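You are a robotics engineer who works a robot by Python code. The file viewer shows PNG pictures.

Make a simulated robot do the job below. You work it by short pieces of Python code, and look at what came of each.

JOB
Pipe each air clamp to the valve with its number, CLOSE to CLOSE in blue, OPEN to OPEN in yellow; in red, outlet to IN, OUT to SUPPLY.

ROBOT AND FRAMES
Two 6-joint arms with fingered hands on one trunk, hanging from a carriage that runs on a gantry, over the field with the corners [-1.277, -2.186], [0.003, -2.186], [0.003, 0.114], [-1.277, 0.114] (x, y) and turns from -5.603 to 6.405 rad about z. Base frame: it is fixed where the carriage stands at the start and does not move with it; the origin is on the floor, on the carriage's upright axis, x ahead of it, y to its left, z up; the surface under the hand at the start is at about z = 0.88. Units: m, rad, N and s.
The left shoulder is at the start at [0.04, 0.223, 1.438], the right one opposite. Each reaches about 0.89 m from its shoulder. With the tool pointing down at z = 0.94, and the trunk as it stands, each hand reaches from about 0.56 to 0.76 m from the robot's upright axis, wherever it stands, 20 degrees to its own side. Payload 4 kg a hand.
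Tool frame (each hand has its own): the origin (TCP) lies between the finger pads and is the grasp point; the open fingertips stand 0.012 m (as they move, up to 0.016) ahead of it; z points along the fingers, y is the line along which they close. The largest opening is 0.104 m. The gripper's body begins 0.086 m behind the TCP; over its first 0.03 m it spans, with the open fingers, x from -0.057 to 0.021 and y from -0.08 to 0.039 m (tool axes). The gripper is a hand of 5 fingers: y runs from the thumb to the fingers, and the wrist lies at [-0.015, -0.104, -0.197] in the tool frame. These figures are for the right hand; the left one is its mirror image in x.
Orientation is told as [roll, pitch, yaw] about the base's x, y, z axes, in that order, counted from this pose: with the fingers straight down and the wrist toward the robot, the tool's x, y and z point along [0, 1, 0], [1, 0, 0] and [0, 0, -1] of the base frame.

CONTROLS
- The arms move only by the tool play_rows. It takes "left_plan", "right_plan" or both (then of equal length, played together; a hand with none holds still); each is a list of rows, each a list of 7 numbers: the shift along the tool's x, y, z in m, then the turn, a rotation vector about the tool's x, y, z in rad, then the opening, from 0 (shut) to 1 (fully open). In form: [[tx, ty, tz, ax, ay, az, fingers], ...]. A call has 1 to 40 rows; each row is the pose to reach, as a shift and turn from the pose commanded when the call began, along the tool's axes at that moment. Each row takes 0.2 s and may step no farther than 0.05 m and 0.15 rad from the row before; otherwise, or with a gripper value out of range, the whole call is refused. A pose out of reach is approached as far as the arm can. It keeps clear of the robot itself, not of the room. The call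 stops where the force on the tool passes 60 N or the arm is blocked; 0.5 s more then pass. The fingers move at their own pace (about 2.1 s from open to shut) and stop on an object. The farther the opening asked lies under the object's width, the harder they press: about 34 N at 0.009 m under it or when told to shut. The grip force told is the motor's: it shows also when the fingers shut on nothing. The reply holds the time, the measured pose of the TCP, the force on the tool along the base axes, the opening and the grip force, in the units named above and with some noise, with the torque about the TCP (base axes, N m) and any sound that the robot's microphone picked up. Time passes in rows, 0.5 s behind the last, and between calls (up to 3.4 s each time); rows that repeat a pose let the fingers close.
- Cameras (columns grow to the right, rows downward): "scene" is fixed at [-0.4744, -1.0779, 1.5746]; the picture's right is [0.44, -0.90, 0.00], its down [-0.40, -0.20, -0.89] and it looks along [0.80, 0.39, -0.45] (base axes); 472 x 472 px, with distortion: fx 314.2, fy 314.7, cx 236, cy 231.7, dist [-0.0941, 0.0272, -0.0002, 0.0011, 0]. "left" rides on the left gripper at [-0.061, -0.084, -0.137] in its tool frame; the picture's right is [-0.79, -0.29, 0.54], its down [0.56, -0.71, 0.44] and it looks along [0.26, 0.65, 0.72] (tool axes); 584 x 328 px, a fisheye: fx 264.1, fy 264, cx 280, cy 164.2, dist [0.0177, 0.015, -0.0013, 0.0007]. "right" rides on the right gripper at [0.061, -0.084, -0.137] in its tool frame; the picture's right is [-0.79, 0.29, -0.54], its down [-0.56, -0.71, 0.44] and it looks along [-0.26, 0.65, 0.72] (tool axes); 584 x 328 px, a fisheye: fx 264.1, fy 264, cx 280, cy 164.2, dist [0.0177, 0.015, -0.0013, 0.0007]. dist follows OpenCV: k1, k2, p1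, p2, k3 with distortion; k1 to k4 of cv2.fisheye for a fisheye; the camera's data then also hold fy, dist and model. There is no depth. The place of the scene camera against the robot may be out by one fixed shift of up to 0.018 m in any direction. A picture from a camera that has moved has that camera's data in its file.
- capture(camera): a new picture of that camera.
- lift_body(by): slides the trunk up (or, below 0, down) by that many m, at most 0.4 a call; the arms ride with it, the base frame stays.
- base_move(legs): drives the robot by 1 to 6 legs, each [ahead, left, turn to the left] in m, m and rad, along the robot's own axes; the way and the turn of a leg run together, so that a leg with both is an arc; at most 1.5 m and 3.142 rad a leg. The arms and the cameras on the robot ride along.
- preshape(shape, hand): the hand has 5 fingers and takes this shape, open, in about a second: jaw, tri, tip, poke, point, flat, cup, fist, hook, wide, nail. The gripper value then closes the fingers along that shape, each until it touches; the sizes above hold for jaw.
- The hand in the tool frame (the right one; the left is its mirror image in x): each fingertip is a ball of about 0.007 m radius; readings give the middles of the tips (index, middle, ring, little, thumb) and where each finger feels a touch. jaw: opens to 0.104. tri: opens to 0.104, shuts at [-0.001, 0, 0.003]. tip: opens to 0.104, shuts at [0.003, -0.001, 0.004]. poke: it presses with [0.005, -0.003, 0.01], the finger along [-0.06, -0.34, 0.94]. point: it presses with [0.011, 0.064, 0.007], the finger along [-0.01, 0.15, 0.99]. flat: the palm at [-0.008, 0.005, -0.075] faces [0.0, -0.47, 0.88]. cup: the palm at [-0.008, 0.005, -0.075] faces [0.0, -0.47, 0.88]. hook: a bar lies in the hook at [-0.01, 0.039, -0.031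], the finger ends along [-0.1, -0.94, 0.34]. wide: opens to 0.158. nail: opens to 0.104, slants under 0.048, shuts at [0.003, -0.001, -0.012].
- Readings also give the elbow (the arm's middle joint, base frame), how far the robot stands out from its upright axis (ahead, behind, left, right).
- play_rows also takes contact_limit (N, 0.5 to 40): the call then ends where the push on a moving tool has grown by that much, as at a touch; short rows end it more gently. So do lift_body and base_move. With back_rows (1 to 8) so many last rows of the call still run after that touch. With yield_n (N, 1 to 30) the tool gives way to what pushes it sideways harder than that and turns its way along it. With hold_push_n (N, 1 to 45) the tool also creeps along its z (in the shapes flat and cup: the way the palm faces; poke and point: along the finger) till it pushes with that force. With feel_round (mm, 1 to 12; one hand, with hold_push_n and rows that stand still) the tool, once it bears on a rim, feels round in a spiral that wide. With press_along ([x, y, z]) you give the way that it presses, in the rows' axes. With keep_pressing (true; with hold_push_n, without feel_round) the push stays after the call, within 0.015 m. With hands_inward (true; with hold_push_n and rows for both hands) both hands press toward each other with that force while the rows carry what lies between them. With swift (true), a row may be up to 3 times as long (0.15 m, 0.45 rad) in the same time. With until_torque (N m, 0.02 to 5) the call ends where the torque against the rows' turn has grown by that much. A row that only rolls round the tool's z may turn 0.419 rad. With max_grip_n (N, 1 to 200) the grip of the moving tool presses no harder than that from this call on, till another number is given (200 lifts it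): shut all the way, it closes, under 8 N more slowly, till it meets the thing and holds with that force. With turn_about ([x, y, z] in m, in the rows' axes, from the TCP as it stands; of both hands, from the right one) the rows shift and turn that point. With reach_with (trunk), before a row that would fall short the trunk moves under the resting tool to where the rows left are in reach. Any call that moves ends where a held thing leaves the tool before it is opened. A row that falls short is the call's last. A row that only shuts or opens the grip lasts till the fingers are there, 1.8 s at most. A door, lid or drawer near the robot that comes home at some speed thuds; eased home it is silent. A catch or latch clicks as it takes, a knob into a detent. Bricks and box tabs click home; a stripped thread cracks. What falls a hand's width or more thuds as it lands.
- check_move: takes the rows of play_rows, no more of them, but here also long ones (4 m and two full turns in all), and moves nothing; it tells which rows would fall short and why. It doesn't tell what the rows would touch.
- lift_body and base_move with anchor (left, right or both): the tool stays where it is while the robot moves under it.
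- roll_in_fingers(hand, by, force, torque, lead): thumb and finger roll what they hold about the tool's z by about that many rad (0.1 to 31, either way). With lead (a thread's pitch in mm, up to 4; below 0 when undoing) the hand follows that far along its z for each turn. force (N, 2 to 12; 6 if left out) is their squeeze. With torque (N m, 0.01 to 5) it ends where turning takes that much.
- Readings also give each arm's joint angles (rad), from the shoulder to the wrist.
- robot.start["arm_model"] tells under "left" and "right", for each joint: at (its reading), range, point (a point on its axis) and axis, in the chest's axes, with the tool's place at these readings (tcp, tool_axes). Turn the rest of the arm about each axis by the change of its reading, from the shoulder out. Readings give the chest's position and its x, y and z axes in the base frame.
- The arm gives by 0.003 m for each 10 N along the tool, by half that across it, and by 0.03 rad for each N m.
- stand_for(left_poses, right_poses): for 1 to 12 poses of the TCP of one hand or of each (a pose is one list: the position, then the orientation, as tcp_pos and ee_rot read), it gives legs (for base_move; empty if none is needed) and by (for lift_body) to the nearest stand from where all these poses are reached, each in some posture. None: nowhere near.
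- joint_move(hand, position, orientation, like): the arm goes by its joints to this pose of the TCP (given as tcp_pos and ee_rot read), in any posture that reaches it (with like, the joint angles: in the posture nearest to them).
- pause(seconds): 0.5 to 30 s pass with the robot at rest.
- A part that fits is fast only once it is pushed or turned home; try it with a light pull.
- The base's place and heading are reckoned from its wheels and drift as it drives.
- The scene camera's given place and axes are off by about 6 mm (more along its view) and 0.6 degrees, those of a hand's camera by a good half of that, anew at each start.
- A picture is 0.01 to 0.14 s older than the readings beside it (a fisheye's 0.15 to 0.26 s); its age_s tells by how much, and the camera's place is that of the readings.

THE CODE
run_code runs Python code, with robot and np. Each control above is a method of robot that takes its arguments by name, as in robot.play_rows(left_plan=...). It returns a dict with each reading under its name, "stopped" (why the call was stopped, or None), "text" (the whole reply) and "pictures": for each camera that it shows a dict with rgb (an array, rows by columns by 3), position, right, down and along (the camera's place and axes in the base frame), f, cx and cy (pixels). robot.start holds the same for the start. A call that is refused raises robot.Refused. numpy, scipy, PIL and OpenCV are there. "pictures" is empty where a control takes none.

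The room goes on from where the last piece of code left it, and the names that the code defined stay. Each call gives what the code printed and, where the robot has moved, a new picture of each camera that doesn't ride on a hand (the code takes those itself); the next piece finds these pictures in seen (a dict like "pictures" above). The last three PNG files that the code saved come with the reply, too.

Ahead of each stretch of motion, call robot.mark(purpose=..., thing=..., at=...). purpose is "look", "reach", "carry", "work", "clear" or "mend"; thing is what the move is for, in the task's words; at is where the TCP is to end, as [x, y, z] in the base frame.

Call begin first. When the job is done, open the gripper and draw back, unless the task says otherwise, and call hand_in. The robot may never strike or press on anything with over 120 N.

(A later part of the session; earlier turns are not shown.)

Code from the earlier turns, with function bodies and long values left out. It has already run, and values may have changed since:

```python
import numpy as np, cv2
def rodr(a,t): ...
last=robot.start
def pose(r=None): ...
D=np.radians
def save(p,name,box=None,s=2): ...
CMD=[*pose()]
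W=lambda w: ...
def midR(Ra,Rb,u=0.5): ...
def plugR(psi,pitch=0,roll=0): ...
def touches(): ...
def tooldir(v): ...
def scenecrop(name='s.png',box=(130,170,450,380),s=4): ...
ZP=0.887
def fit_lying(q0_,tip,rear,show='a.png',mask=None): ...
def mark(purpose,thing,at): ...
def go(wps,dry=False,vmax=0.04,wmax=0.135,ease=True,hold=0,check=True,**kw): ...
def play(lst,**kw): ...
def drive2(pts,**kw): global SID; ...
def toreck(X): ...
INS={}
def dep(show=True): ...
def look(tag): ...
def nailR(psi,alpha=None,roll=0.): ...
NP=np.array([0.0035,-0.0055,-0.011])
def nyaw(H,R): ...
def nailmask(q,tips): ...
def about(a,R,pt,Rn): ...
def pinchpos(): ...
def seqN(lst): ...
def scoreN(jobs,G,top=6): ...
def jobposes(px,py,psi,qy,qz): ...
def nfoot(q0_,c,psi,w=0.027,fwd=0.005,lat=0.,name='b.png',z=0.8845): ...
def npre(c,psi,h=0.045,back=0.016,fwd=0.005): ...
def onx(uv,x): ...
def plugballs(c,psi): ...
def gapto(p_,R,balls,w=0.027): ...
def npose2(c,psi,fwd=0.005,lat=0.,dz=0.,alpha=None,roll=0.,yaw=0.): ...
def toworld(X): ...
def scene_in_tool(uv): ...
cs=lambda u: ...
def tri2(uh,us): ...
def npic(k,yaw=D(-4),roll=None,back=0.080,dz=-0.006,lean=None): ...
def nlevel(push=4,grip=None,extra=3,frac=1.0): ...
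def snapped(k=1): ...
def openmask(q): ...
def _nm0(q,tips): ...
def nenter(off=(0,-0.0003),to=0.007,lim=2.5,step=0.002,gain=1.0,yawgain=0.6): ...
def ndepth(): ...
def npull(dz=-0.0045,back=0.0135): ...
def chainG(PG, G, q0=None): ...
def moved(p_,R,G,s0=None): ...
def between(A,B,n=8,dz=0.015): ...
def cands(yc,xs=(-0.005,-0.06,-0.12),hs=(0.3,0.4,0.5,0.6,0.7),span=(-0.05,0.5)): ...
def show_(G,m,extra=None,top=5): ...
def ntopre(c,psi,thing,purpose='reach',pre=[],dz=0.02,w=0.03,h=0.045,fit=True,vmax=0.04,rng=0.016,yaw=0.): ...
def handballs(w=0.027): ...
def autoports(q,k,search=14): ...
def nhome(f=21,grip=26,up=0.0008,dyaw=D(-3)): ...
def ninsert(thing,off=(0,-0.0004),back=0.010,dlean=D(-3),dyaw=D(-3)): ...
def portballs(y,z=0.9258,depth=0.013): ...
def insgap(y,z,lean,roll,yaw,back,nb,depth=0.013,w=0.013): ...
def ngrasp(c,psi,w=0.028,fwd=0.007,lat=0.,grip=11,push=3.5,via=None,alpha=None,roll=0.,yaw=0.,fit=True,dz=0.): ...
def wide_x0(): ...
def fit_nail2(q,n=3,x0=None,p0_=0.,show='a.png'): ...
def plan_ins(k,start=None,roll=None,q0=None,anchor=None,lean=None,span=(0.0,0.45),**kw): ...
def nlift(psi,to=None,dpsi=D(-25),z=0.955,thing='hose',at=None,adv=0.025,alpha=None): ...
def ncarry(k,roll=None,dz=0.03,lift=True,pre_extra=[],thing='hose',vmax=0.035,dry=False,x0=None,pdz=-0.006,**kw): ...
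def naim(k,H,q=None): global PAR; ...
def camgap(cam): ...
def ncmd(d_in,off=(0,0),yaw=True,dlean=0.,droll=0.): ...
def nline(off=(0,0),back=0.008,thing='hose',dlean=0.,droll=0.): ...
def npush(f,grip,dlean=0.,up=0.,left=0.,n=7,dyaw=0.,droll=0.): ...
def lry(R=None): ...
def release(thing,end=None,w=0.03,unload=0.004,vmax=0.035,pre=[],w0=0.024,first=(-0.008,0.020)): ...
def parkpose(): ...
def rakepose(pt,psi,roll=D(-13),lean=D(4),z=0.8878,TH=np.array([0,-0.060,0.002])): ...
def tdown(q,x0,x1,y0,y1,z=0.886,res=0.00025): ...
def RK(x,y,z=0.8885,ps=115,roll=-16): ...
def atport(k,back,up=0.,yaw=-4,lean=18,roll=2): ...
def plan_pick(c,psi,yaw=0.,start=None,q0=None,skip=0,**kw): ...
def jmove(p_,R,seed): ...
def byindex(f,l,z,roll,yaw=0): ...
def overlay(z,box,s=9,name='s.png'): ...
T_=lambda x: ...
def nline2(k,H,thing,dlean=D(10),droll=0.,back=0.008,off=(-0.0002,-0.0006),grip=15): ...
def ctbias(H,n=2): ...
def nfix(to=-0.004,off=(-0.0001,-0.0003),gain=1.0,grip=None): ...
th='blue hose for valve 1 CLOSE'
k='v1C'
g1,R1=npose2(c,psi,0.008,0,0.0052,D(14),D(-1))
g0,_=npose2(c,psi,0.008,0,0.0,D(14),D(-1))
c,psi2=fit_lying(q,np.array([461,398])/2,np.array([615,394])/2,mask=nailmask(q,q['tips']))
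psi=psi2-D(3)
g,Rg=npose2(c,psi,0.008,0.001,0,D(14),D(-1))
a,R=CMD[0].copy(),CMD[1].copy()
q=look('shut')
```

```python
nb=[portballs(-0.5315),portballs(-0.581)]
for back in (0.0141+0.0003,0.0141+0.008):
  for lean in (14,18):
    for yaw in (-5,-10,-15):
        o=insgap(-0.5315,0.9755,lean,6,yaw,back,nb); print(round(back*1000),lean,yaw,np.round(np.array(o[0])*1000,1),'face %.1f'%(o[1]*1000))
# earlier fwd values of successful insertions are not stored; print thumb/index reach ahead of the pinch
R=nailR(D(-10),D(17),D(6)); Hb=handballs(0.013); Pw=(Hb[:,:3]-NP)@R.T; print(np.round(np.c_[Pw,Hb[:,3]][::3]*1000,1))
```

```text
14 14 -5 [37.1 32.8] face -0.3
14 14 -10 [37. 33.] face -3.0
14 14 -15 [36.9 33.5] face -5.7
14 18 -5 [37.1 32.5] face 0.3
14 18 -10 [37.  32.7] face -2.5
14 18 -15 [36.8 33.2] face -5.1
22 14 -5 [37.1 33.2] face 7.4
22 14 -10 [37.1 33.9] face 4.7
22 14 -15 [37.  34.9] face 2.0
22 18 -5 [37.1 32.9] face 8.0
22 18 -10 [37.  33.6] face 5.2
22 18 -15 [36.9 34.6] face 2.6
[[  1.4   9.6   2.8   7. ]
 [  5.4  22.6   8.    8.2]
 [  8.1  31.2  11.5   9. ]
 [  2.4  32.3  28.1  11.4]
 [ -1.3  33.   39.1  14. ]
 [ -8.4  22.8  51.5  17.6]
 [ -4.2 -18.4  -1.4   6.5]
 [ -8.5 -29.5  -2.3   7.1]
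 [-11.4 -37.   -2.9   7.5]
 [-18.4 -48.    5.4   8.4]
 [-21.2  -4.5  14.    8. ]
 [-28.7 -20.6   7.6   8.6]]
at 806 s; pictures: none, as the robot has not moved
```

```python
a,R=CMD[0].copy(),CMD[1].copy(); d=plugR(psi)[:,0]; mv=np.array([0.004,-0.017,0])
R2=rodr([0,0,1],D(3))@R; p2,_=about(a,R,NP,R2); p2=p2+mv; p2[2]=0.8758
mark('mend',th,p2-d*0.008)
play([(a+mv*0.3+[0,0,0.004],R,0.0),(a+mv*0.7+[0,0,0.004],midR(R,R2,0.6),0.0),(p2,R2,0.0),(p2,R2,W(0.023)),(p2-d*0.004,R2,W(0.023)),(p2-d*0.008,R2,W(0.023)),(p2-d*0.008,R2,W(0.023))]); touches()
q=look('pre'); save(q,'r2.png')
```

```text
R t 808.3 stop None | tcp [ 0.4169 -0.4736  0.8746] rpy [0.242, 0.057, 0.312] F [-0.4, -0.2, 1.0] T [0.01, 0.02, -0.01] w 0.0218 g 0.1
tips tool [ 0.0077  0.0171 -0.0119  0.0018 -0.0193 -0.0129] world [ 0.4325 -0.4637  0.887   0.3997 -0.4806  0.8886]
  touch 0 [0.0025, 0.0125, -0.0052] rel [-0.0052 -0.0046  0.0067] world [ 0.4287 -0.4685  0.8795]
at 808 s; pictures: scene, r2.png
```

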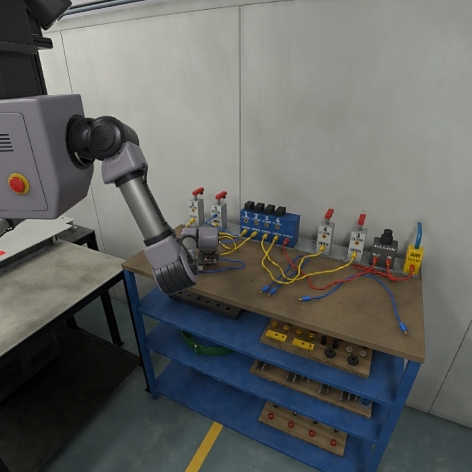

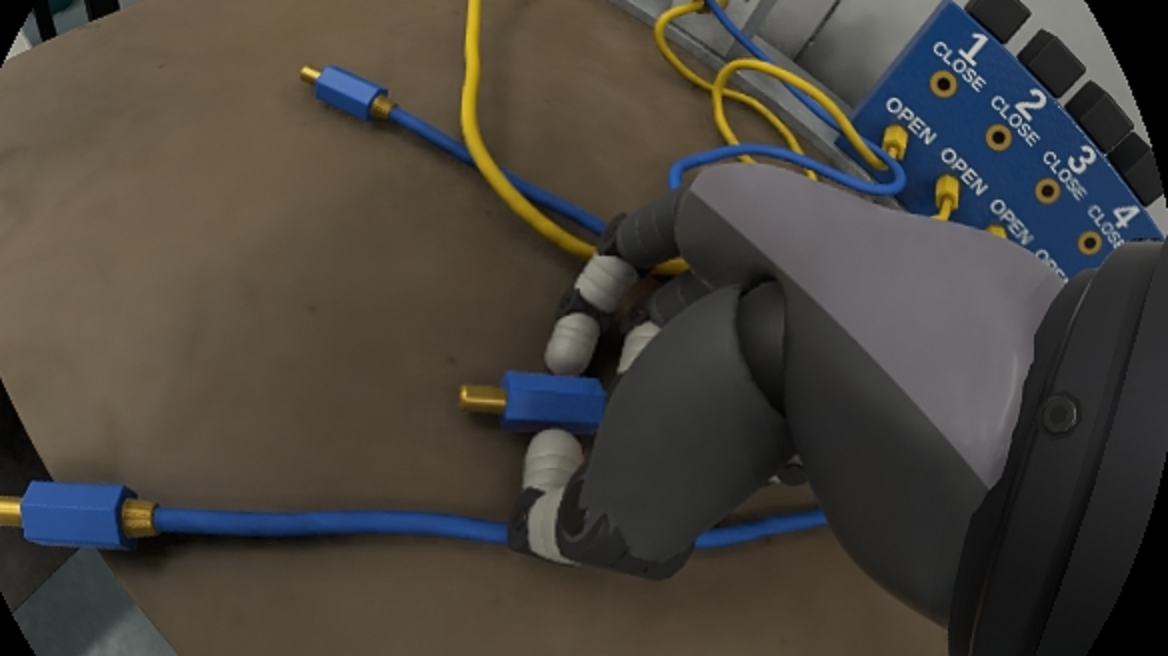

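```python
c,psi2=fit_lying(q,np.array([460,397])/2,np.array([620,402])/2,mask=nailmask(q,q['tips']))
g,Rg=npose2(c,psi2,0.008,0,0,D(14),D(-1)); print(g,CMD[0],(g-CMD[0])@plugR(psi2),lry())
scenecrop('s.png',(150,205,270,300),10)
qq=look('pre'); print(np.abs(qq['rgb'][180:220,225:300].astype(int)-q['rgb'][180:220,225:300]).mean())
```

```text
lying [ 0.4147 -0.4705] dz -0.1 psi,pitch,roll [130.8  -1.   30.3] rms 5.8
[ 0.4235 -0.4758  0.8753] [ 0.4172 -0.474   0.8758] [-0.0055 -0.0036 -0.0005] [123.4  14.2  -0.6]
0.526
at 808 s; pictures: a.png, s.png
```

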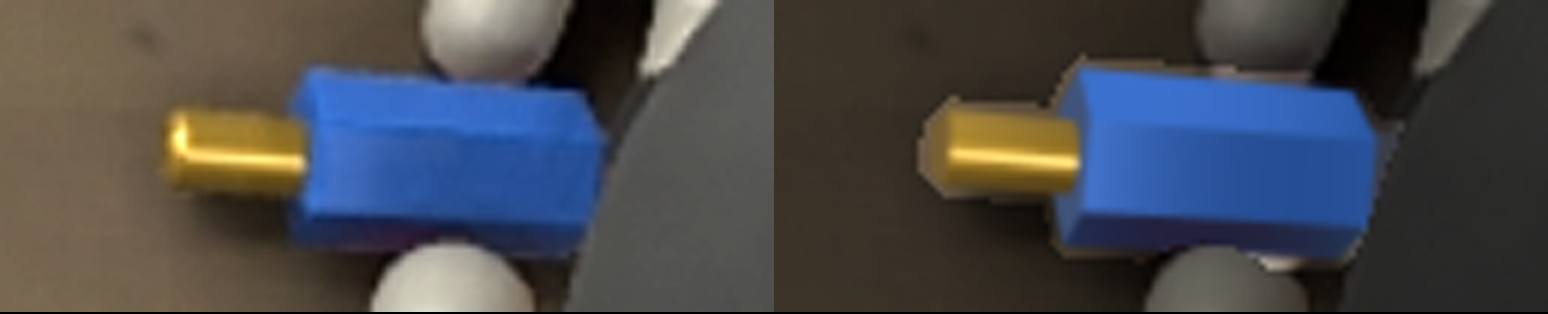

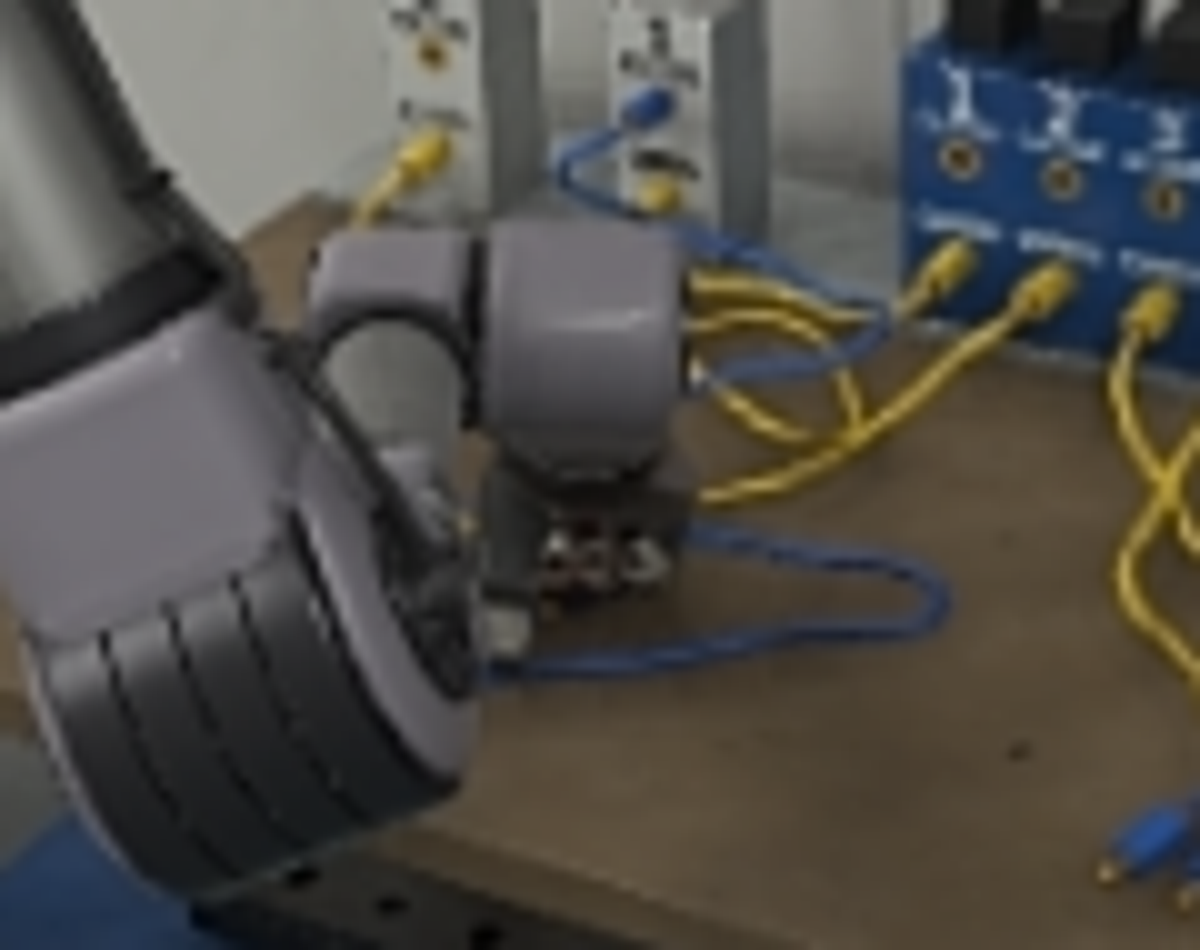

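```python
psi=psi2+D(1); g,Rg=npose2(c,psi,0.010,-0.001,0.0015,D(14),D(-1)); a,R=CMD[0].copy(),CMD[1].copy()
play([(a+[0,0,0.001],R,W(0.033)),((a+g)/2,midR(R,Rg,0.5),W(0.033)),(g,Rg,W(0.033)),(g,Rg,W(0.033))]); touches()
q=look('pre'); save(q,'r2.png')
```

```text
R t 809.4 stop None | tcp [ 0.4252 -0.4746  0.8755] rpy [0.24, 0.05, 0.455] F [-0.1, -0.1, 2.0] T [0.04, -0.03, -0.01] w 0.0337 g 0.1
tips tool [ 0.0088  0.0229 -0.0117 -0.0002 -0.0237 -0.0129] world [ 0.4438 -0.4591  0.8878  0.4059 -0.4877  0.8892]
  touch 0 [0.0031, 0.0199, -0.0051] rel [-0.0057 -0.003   0.0066] world [ 0.4425 -0.4641  0.8802]
at 810 s; pictures: scene, r2.png
```

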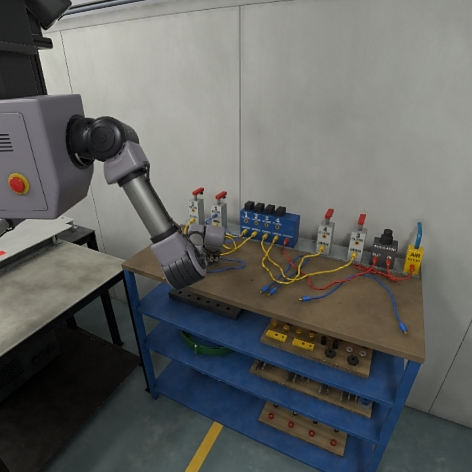

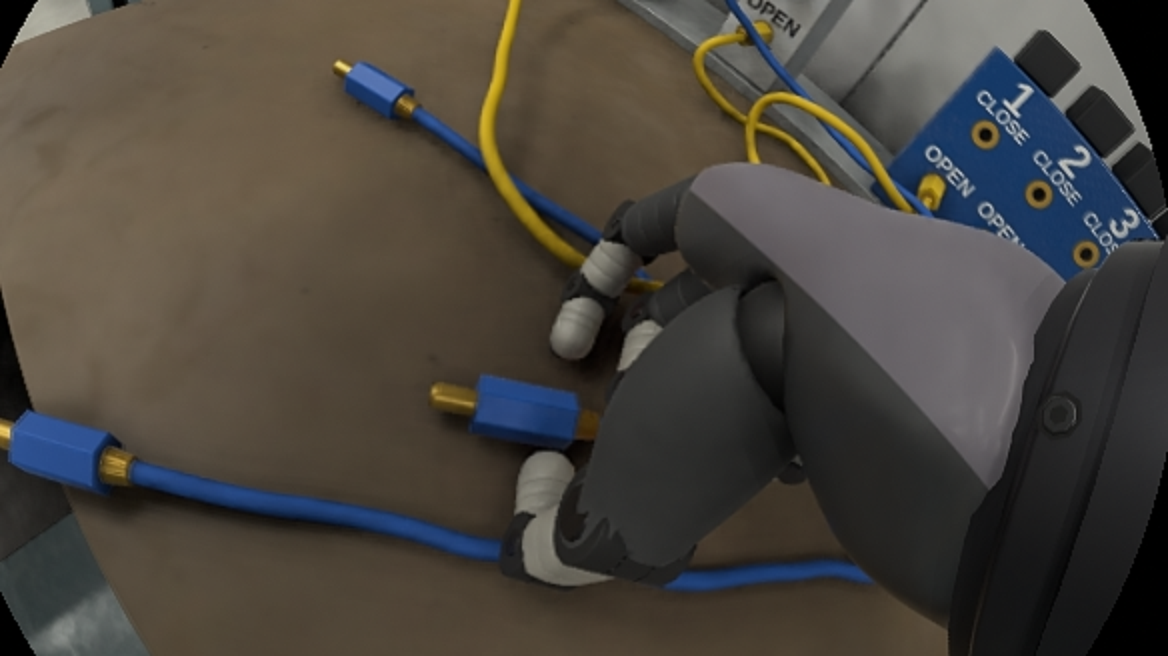

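```python
c,psi2=fit_lying(q,np.array([431,394])/2,np.array([590,423])/2,mask=nailmask(q,q['tips']))
g,Rg=npose2(c,psi2,0.008,0,0,D(14),D(-1)); dd=(g-CMD[0])@plugR(psi2); print(dd,lry())
if np.abs(dd[:2]).max()<0.004 and abs(psi2-psi)<D(6):
    psi=psi2
    play([(g+[0,0,0.0008],Rg,W(0.029))]+[(g,Rg,W(0.028))]*2+[(g,Rg,0.0)]*5,max_grip_n=11,hold_push_n=4.5,press_along=tooldir([0,0,-1]))
    if last['right_grip_force']<2.4: play([(CMD[0].copy(),CMD[1].copy(),0.0)]*3)
    touches(); q=look('shut'); save(q,'r2.png'); H=fit_nail2(q,p0_=-D(14))
```

```text
lying [ 0.4142 -0.4691] dz 0.2 psi,pitch,roll [131.7  -0.1  30.3] rms 4.3
[ 0.0034  0.0004 -0.0015] [131.6  14.   -1. ]
R t 812.0 stop None | tcp [ 0.4222 -0.4748  0.8741] rpy [0.24, 0.051, 0.451] F [-2.1, -0.6, 5.7] T [-0.08, 0.07, -0.01] w 0.0119 g 11.2
    right_mean force : [-0.95, -0.42, 4.85]
tips tool [ 0.0071  0.0077 -0.0124  0.0006 -0.0167 -0.0136] world [ 0.428  -0.4676  0.8874  0.409  -0.4842  0.8883]
  touch 0 [0.0066, 0.0036, -0.0152] rel [-0.0005 -0.0041 -0.0028] world [ 0.425  -0.4704  0.8902]
  touch 4 [0.0007, -0.0113, -0.0111] rel [0.0001 0.0054 0.0025] world [ 0.4134 -0.4812  0.8856]
in pinch fwd,lat,up [ 6.9 -0.6  0.6] yaw,pitch,roll [ 16.6 -16.1  21.8] rms 4.1 tip [ 35.6 -13.4  -4.1]
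at 812 s; pictures: scene, r2.png, a.png
```

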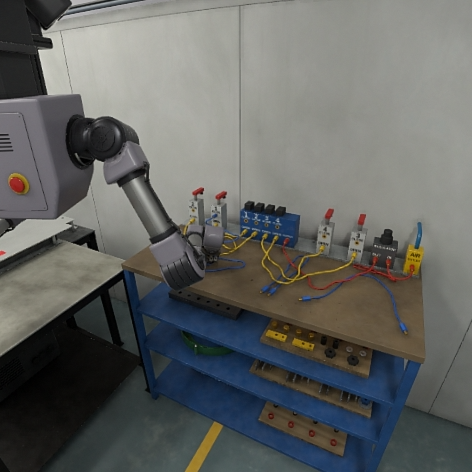

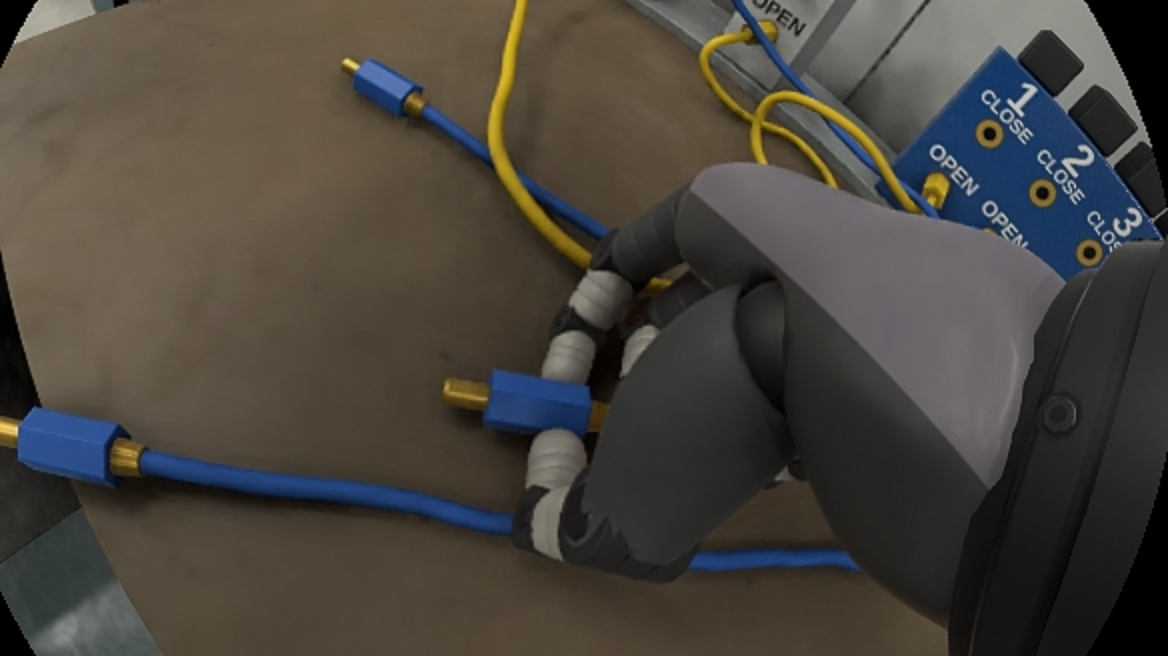

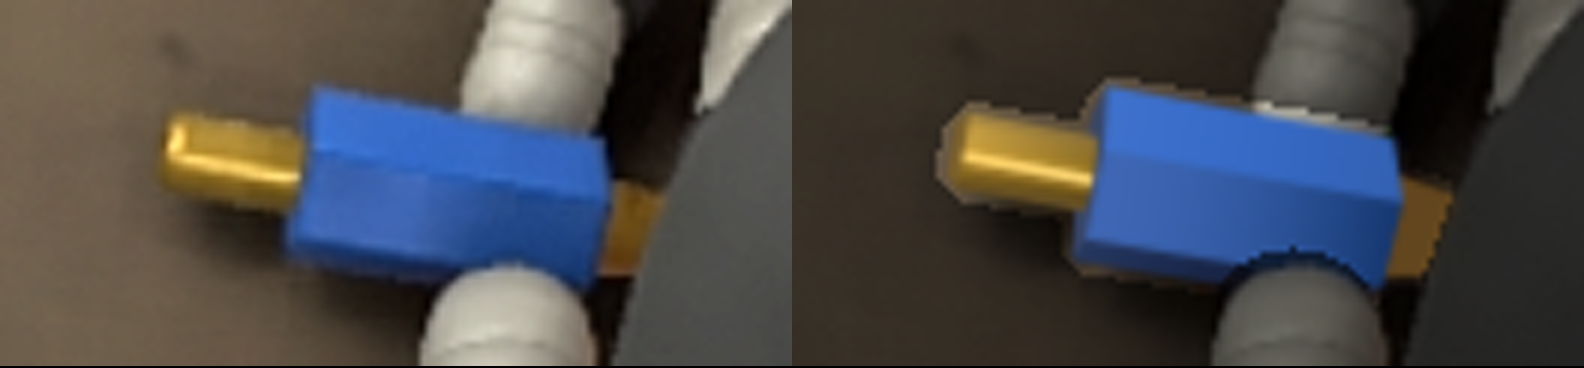

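```python
nlift(psi,to=(0.425,-0.49),dpsi=D(-30),z=0.965,thing=th,at=npic(k)[0],alpha=D(14))
q=look('lift'); save(q,'r2.png'); H=fit_nail2(q,x0=H['x'])
g=plan_ins(k,roll=D(4))
```

```text
rows 7 max err 0.0000 min margin 0.43 max dq 0.19 end q [-0.43  0.5   2.08  0.19 -1.03  0.87]
R t 813.9 stop None | tcp [ 0.4312 -0.4892  0.9516] rpy [0.243, 0.067, -0.06] F [0.1, -0.3, 0.2] T [-0.01, 0.01, -0.03] w 0.0094 g 5.1
tips tool [ 0.0072  0.0091 -0.0113 -0.0011 -0.0159 -0.0122] world [ 0.4414 -0.4855  0.9637  0.4159 -0.4923  0.9642]
  touch 0 [0.0051, 0.0039, -0.0143] rel [-0.0021 -0.0052 -0.003 ] world [ 0.4362 -0.488   0.9664]
  touch 4 [0.0011, -0.0109, -0.0102] rel [0.0022 0.005  0.002 ] world [ 0.4209 -0.49    0.9625]
in pinch fwd,lat,up [ 6.8 -0.3 -0.5] yaw,pitch,roll [ 21.5 -14.4  18.6] rms 5.0 tip [ 33.7 -15.1  -2.8]
   [-0.005  -0.2873  0.4     1.438 ] q 0.25 sc 0.23
   [-0.005  -0.2873  0.408   1.438 ] q 0.25 sc 0.23
   [-0.005  -0.2523  0.4     1.438 ] q 0.26 sc 0.22
   [-0.005  -0.2523  0.408   1.438 ] q 0.26 sc 0.22
   [-0.005  -0.3223  0.408   1.438 ] q 0.24 sc 0.22
   here -0.16
   hand after drive [ 0.4805 -0.4895  0.9531]
at 814 s; pictures: scene, r2.png, a.png
```

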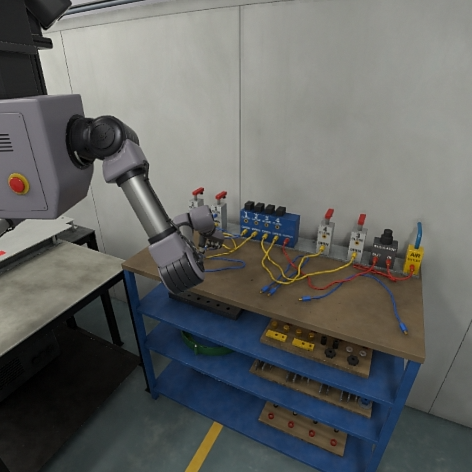

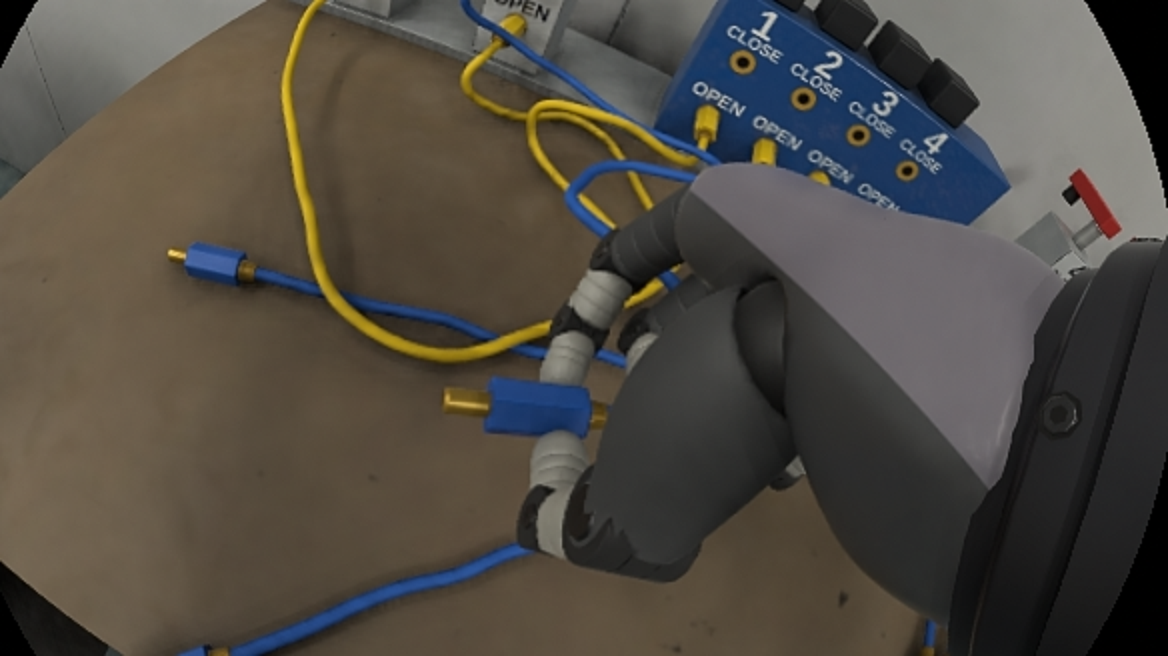

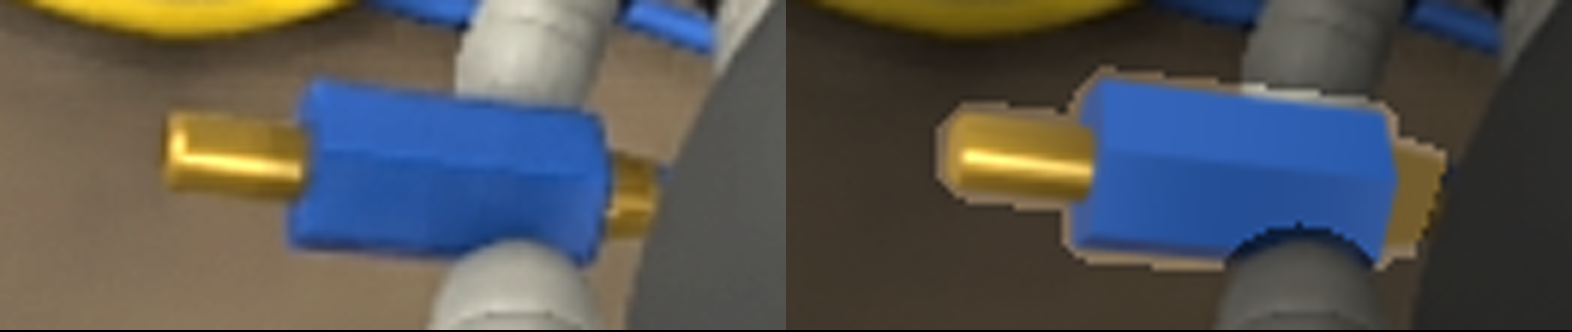

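```python
drive2([(-0.008,-0.29,0.408)])
q,H=ncarry(k,roll=D(4),lift=False,dz=0.045,thing=th,x0=H['x'],lean=D(17),vmax=0.032,pdz=0.0)
if H: q,H=naim(k,H,q)
```

```text
R t 815.0 stop None | tcp [ 0.4808 -0.488   0.9532] rpy [0.24, 0.066, -0.057] F [0.8, 1.0, -0.1] T [0.02, 0.01, 0.04] w 0.0094 g 5.2
stand [-0.0063 -0.2907  0.401   1.4381]
route [0. 0. 0. 0. 0. 0.] q min 0.22 len 0.19 rows 16 clear 0.048
rows 15 max err 0.0000 min margin 0.22 max dq 0.13 end q [ 0.37  0.21  1.27 -0.35 -1.78  2.28]
R t 818.5 stop None | tcp [ 0.6296 -0.5338  0.9607] rpy [0.265, 0.145, -1.908] F [0.3, 0.5, 0.2] T [-0.02, 0.0, 0.03] w 0.0083 g 5.0
    right_mean force : [-0.11, 0.73, 0.03]
tips tool [ 0.0077  0.0087 -0.0106 -0.0007 -0.0161 -0.0125] world [ 0.6306 -0.5451  0.9716  0.6306 -0.5191  0.9748]
  touch 0 [0.0055, 0.0036, -0.0126] rel [-0.0022 -0.0051 -0.002 ] world [ 0.6297 -0.5397  0.9736]
  touch 4 [0.0018, -0.0112, -0.0111] rel [0.0025 0.0049 0.0014] world [ 0.6316 -0.5245  0.9734]
in pinch fwd,lat,up [ 5.9 -1.  -0.8] yaw,pitch,roll [22.1 -4.1 13.3] rms 4.5 tip [ 34.4 -15.2  -8.4]
   world dir [0.9739 0.0257 0.2257]
   v1C [136.8 190.7] shift [0.6 4.8] score 12.3
   v2C [157.  118.3] shift [0.1 3.9] score 11.2
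   v3C [175.5  66.4] shift [-0.3  3.2] score 9.6
   v4C [190.7  29.4] shift [-0.5  2.2] score 7.2
   tip - port (in, left, up) mm [-49.   -2.3   5.2]
   world yaw,pitch [ 1.7 13. ] e [ 0.   0.   0.6 -0.4 -0.1 -0. ] stand [ 1.3  0.5 -3. ]
at 819 s; pictures: scene, r2.png, a.png, b.png
```

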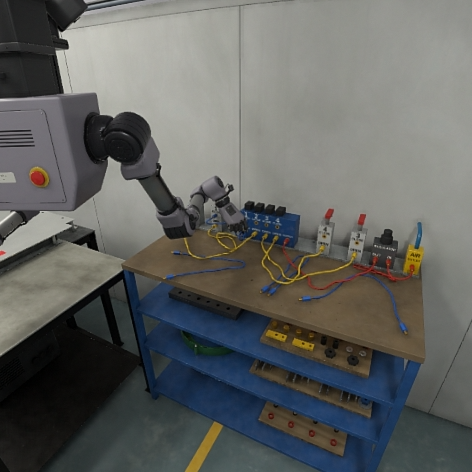

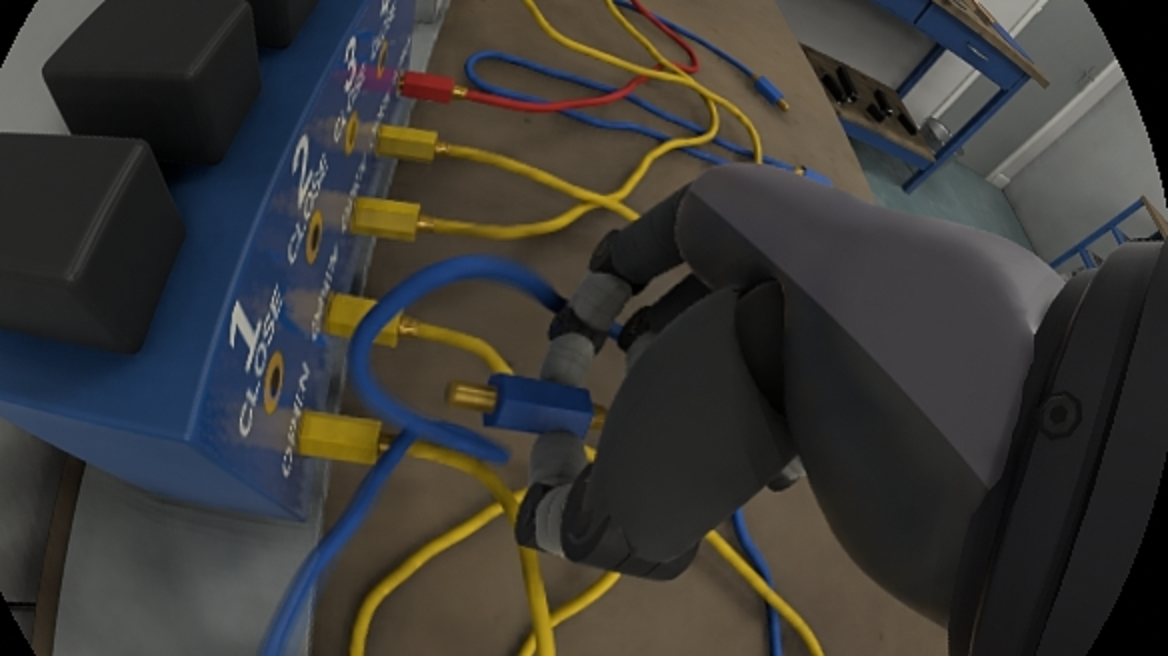

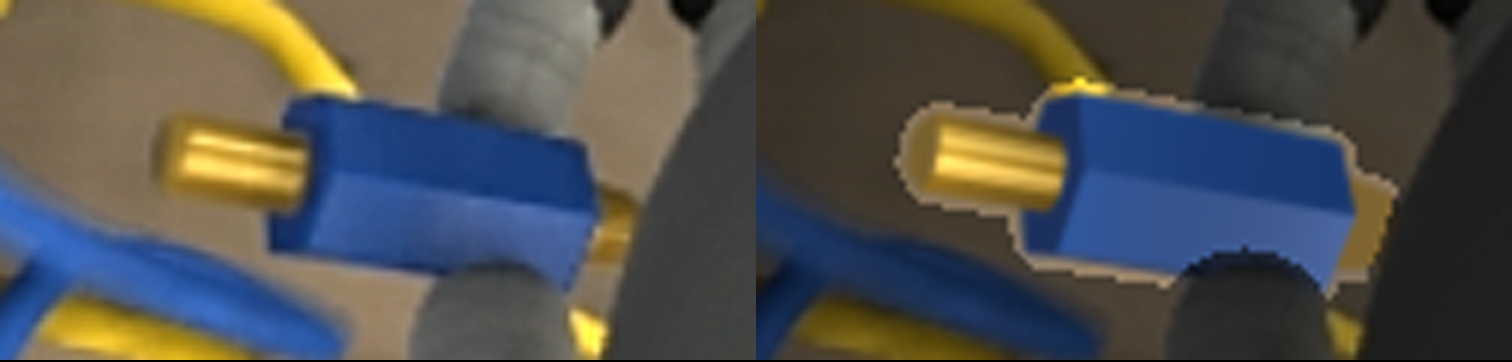

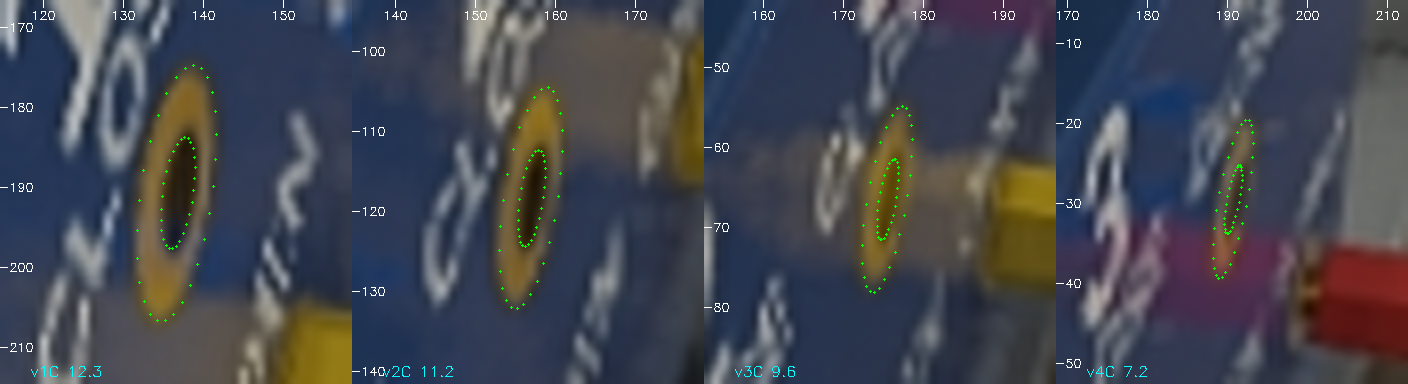

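```python
q2=look('v1Cb'); save(q2,'r2.png'); qs=scenecrop('s.png',(195,185,290,270),12)
ql=None
```

```text
at 824 s; pictures: r2.png, s.png
```

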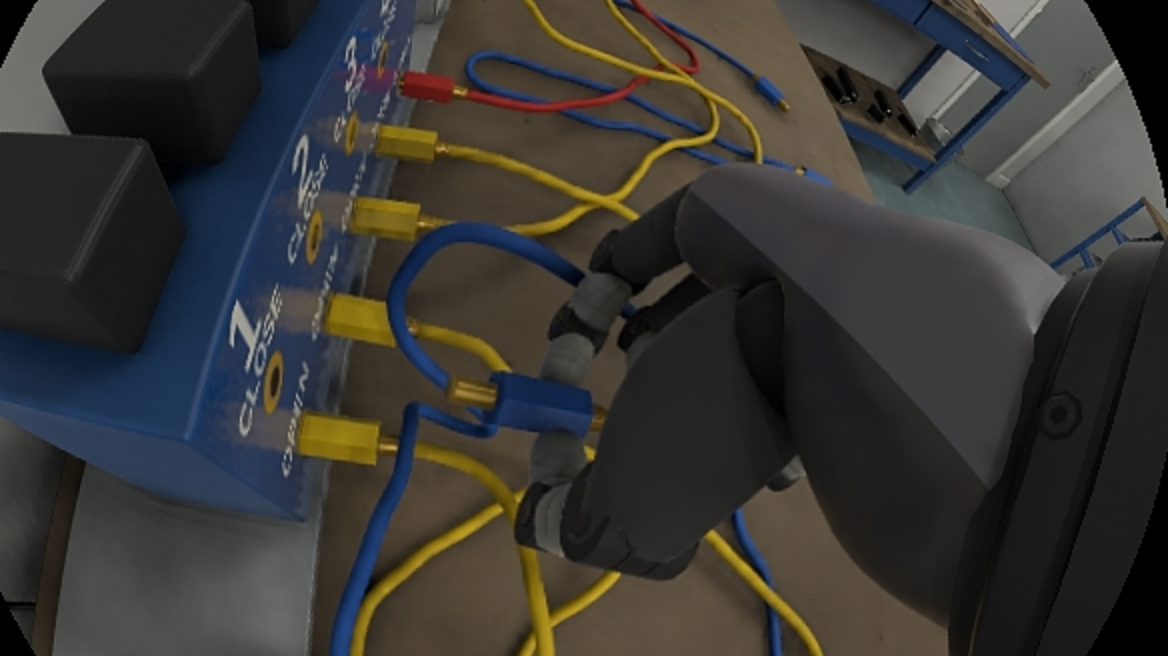

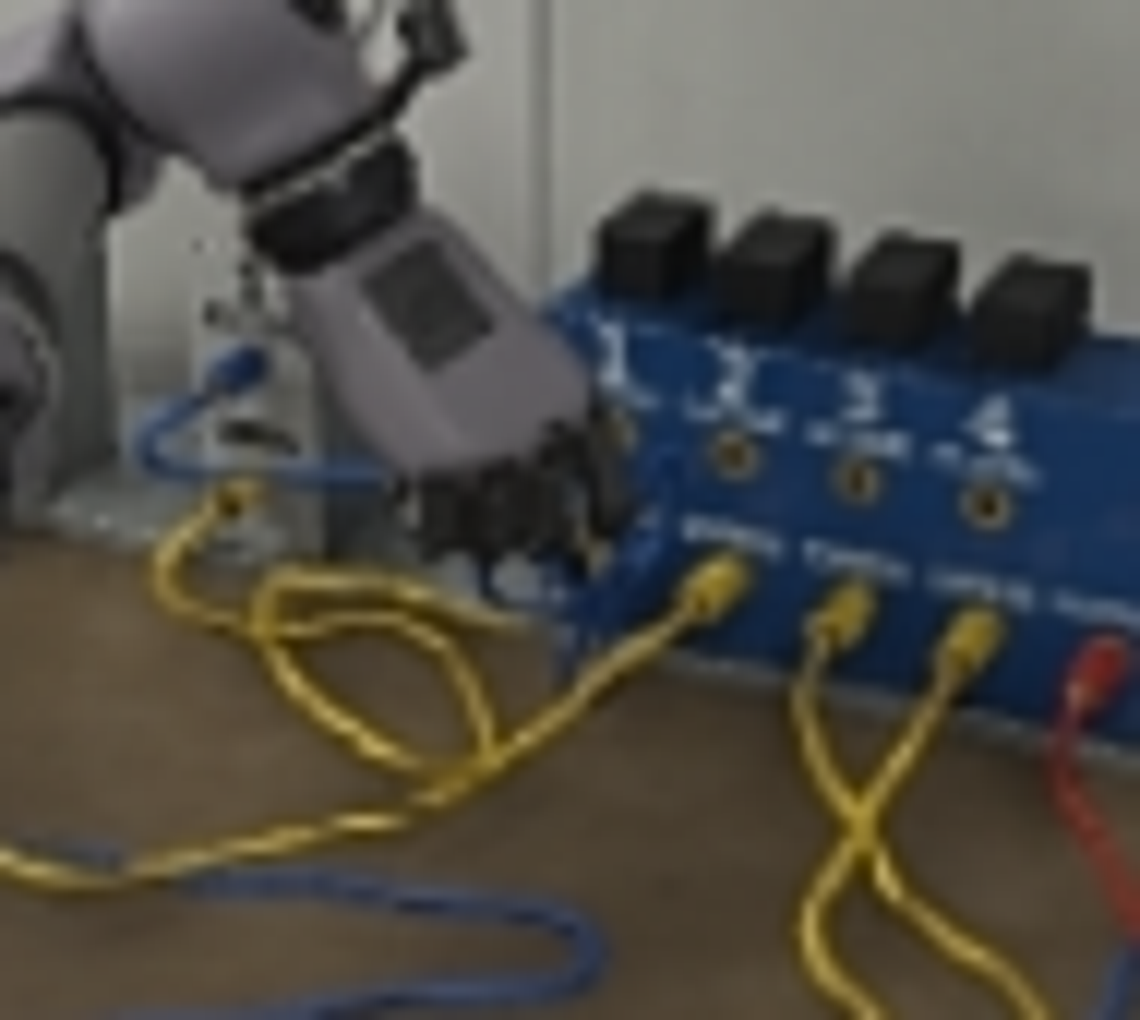

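```python
H=fit_nail2(q2,x0=H['x']); INS['H']=H; print(np.degrees(nyaw(H,pose()[1])),lry()); dep()
pc,Rc=ncmd(-0.020,(0,-0.0004),dlean=D(-6)); print(lry(Rc),pc+Rc@[0.061,-0.084,-0.137])
```

```text
in pinch fwd,lat,up [ 6.3 -0.9 -0.3] yaw,pitch,roll [20.5 -2.8  9.5] rms 4.6 tip [ 35.1 -14.6  -9.6]
[ 0.0139 14.2518] [-3.9 16.8  3.9]
   tip - port (in, left, up) mm [-49.   -3.2   6.5]
[-4.1 11.   3.6] [ 0.7161 -0.4821  1.1136]
at 824 s; pictures: a.png
```

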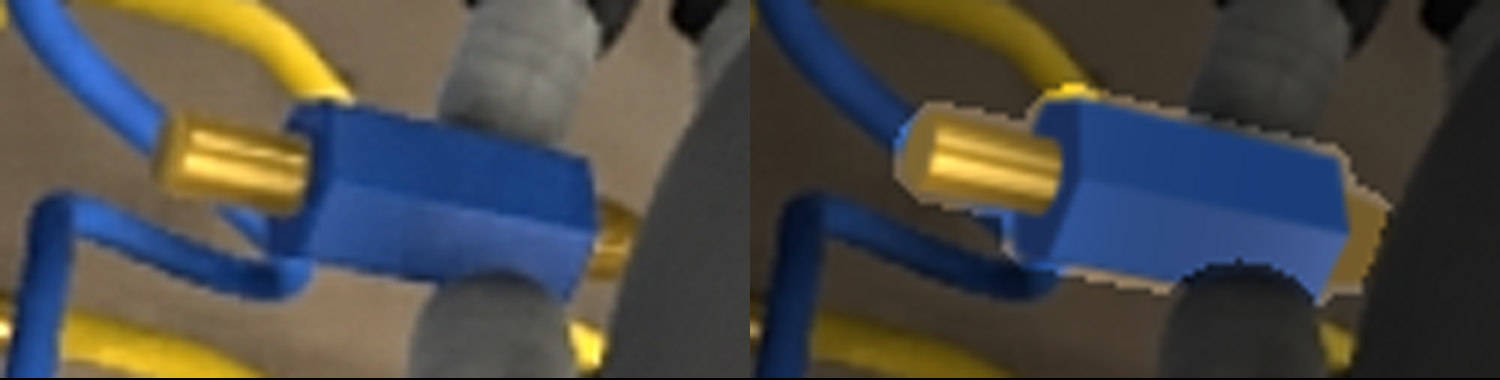

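```python
q,H=nline(off=(0,-0.0004),back=0.014,thing=th,dlean=D(-6))
```

```text
R t 825.8 stop None | tcp [ 0.6639 -0.5314  0.9579] rpy [0.164, 0.111, -1.922] F [0.4, 0.9, 1.1] T [-0.03, 0.03, -0.03] w 0.0083 g 4.6
in pinch fwd,lat,up [ 6.9 -0.6 -1.3] yaw,pitch,roll [19.3 -2.6 11.8] sd [0.2 0.3] rms 5.2 tip [ 35.3 -14.2  -9.5]
   world yaw,pitch [-1.3  8.3]
   tip - port (in, left, up) mm [-13.4  -2.1   0.2]
at 826 s; pictures: scene, r2.png, a.png
```

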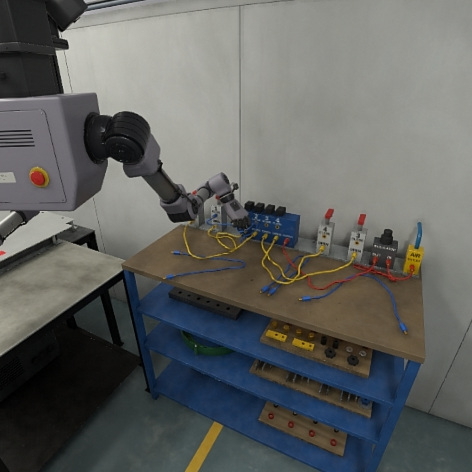

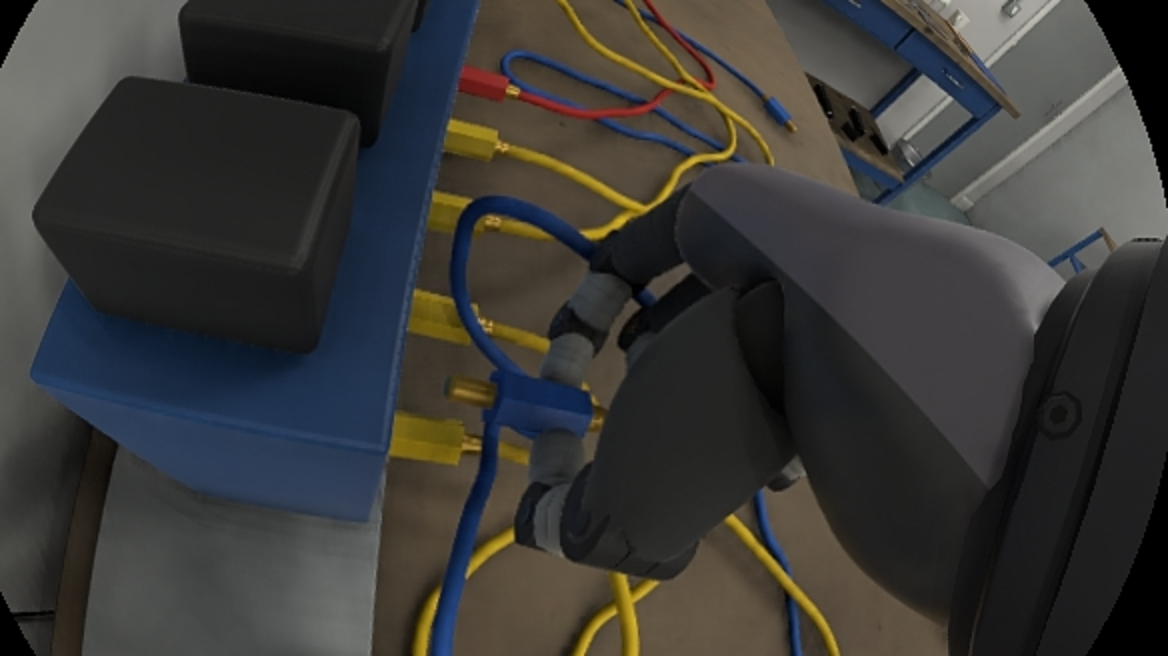

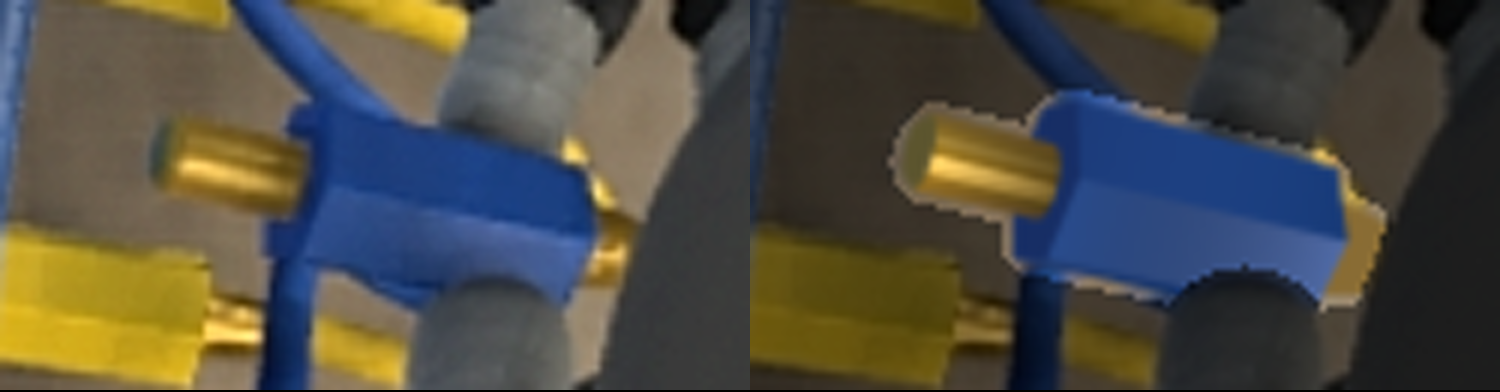

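```python
ctbias(H,1)
q,H=nfix(to=-0.0045,off=(-0.0001,-0.0003),gain=0.9)
```

```text
contact mid - axis: left 0.56, tool z -0.95 mm
R t 826.7 stop None | tcp [ 0.6708 -0.5295  0.9562] rpy [0.164, 0.11, -1.907] F [0.0, 0.2, 0.3] T [-0.02, 0.02, -0.01] w 0.0083 g 5.3
    right_mean force : [-0.06, 0.62, -0.01]
in pinch fwd,lat,up [ 7.  -0.7 -0.5] yaw,pitch,roll [19.6 -4.5  8.3] sd [0.2 0.3] rms 5.4 tip [ 35.4 -14.3  -9.2]
   world yaw,pitch [-0.1  6.4]
   tip - port (in, left, up) mm [-4.9  0.  -1.2]
   contact mid - axis: left 0.66, tool z 0.03 mm
at 827 s; pictures: scene, a.png, s.png
```

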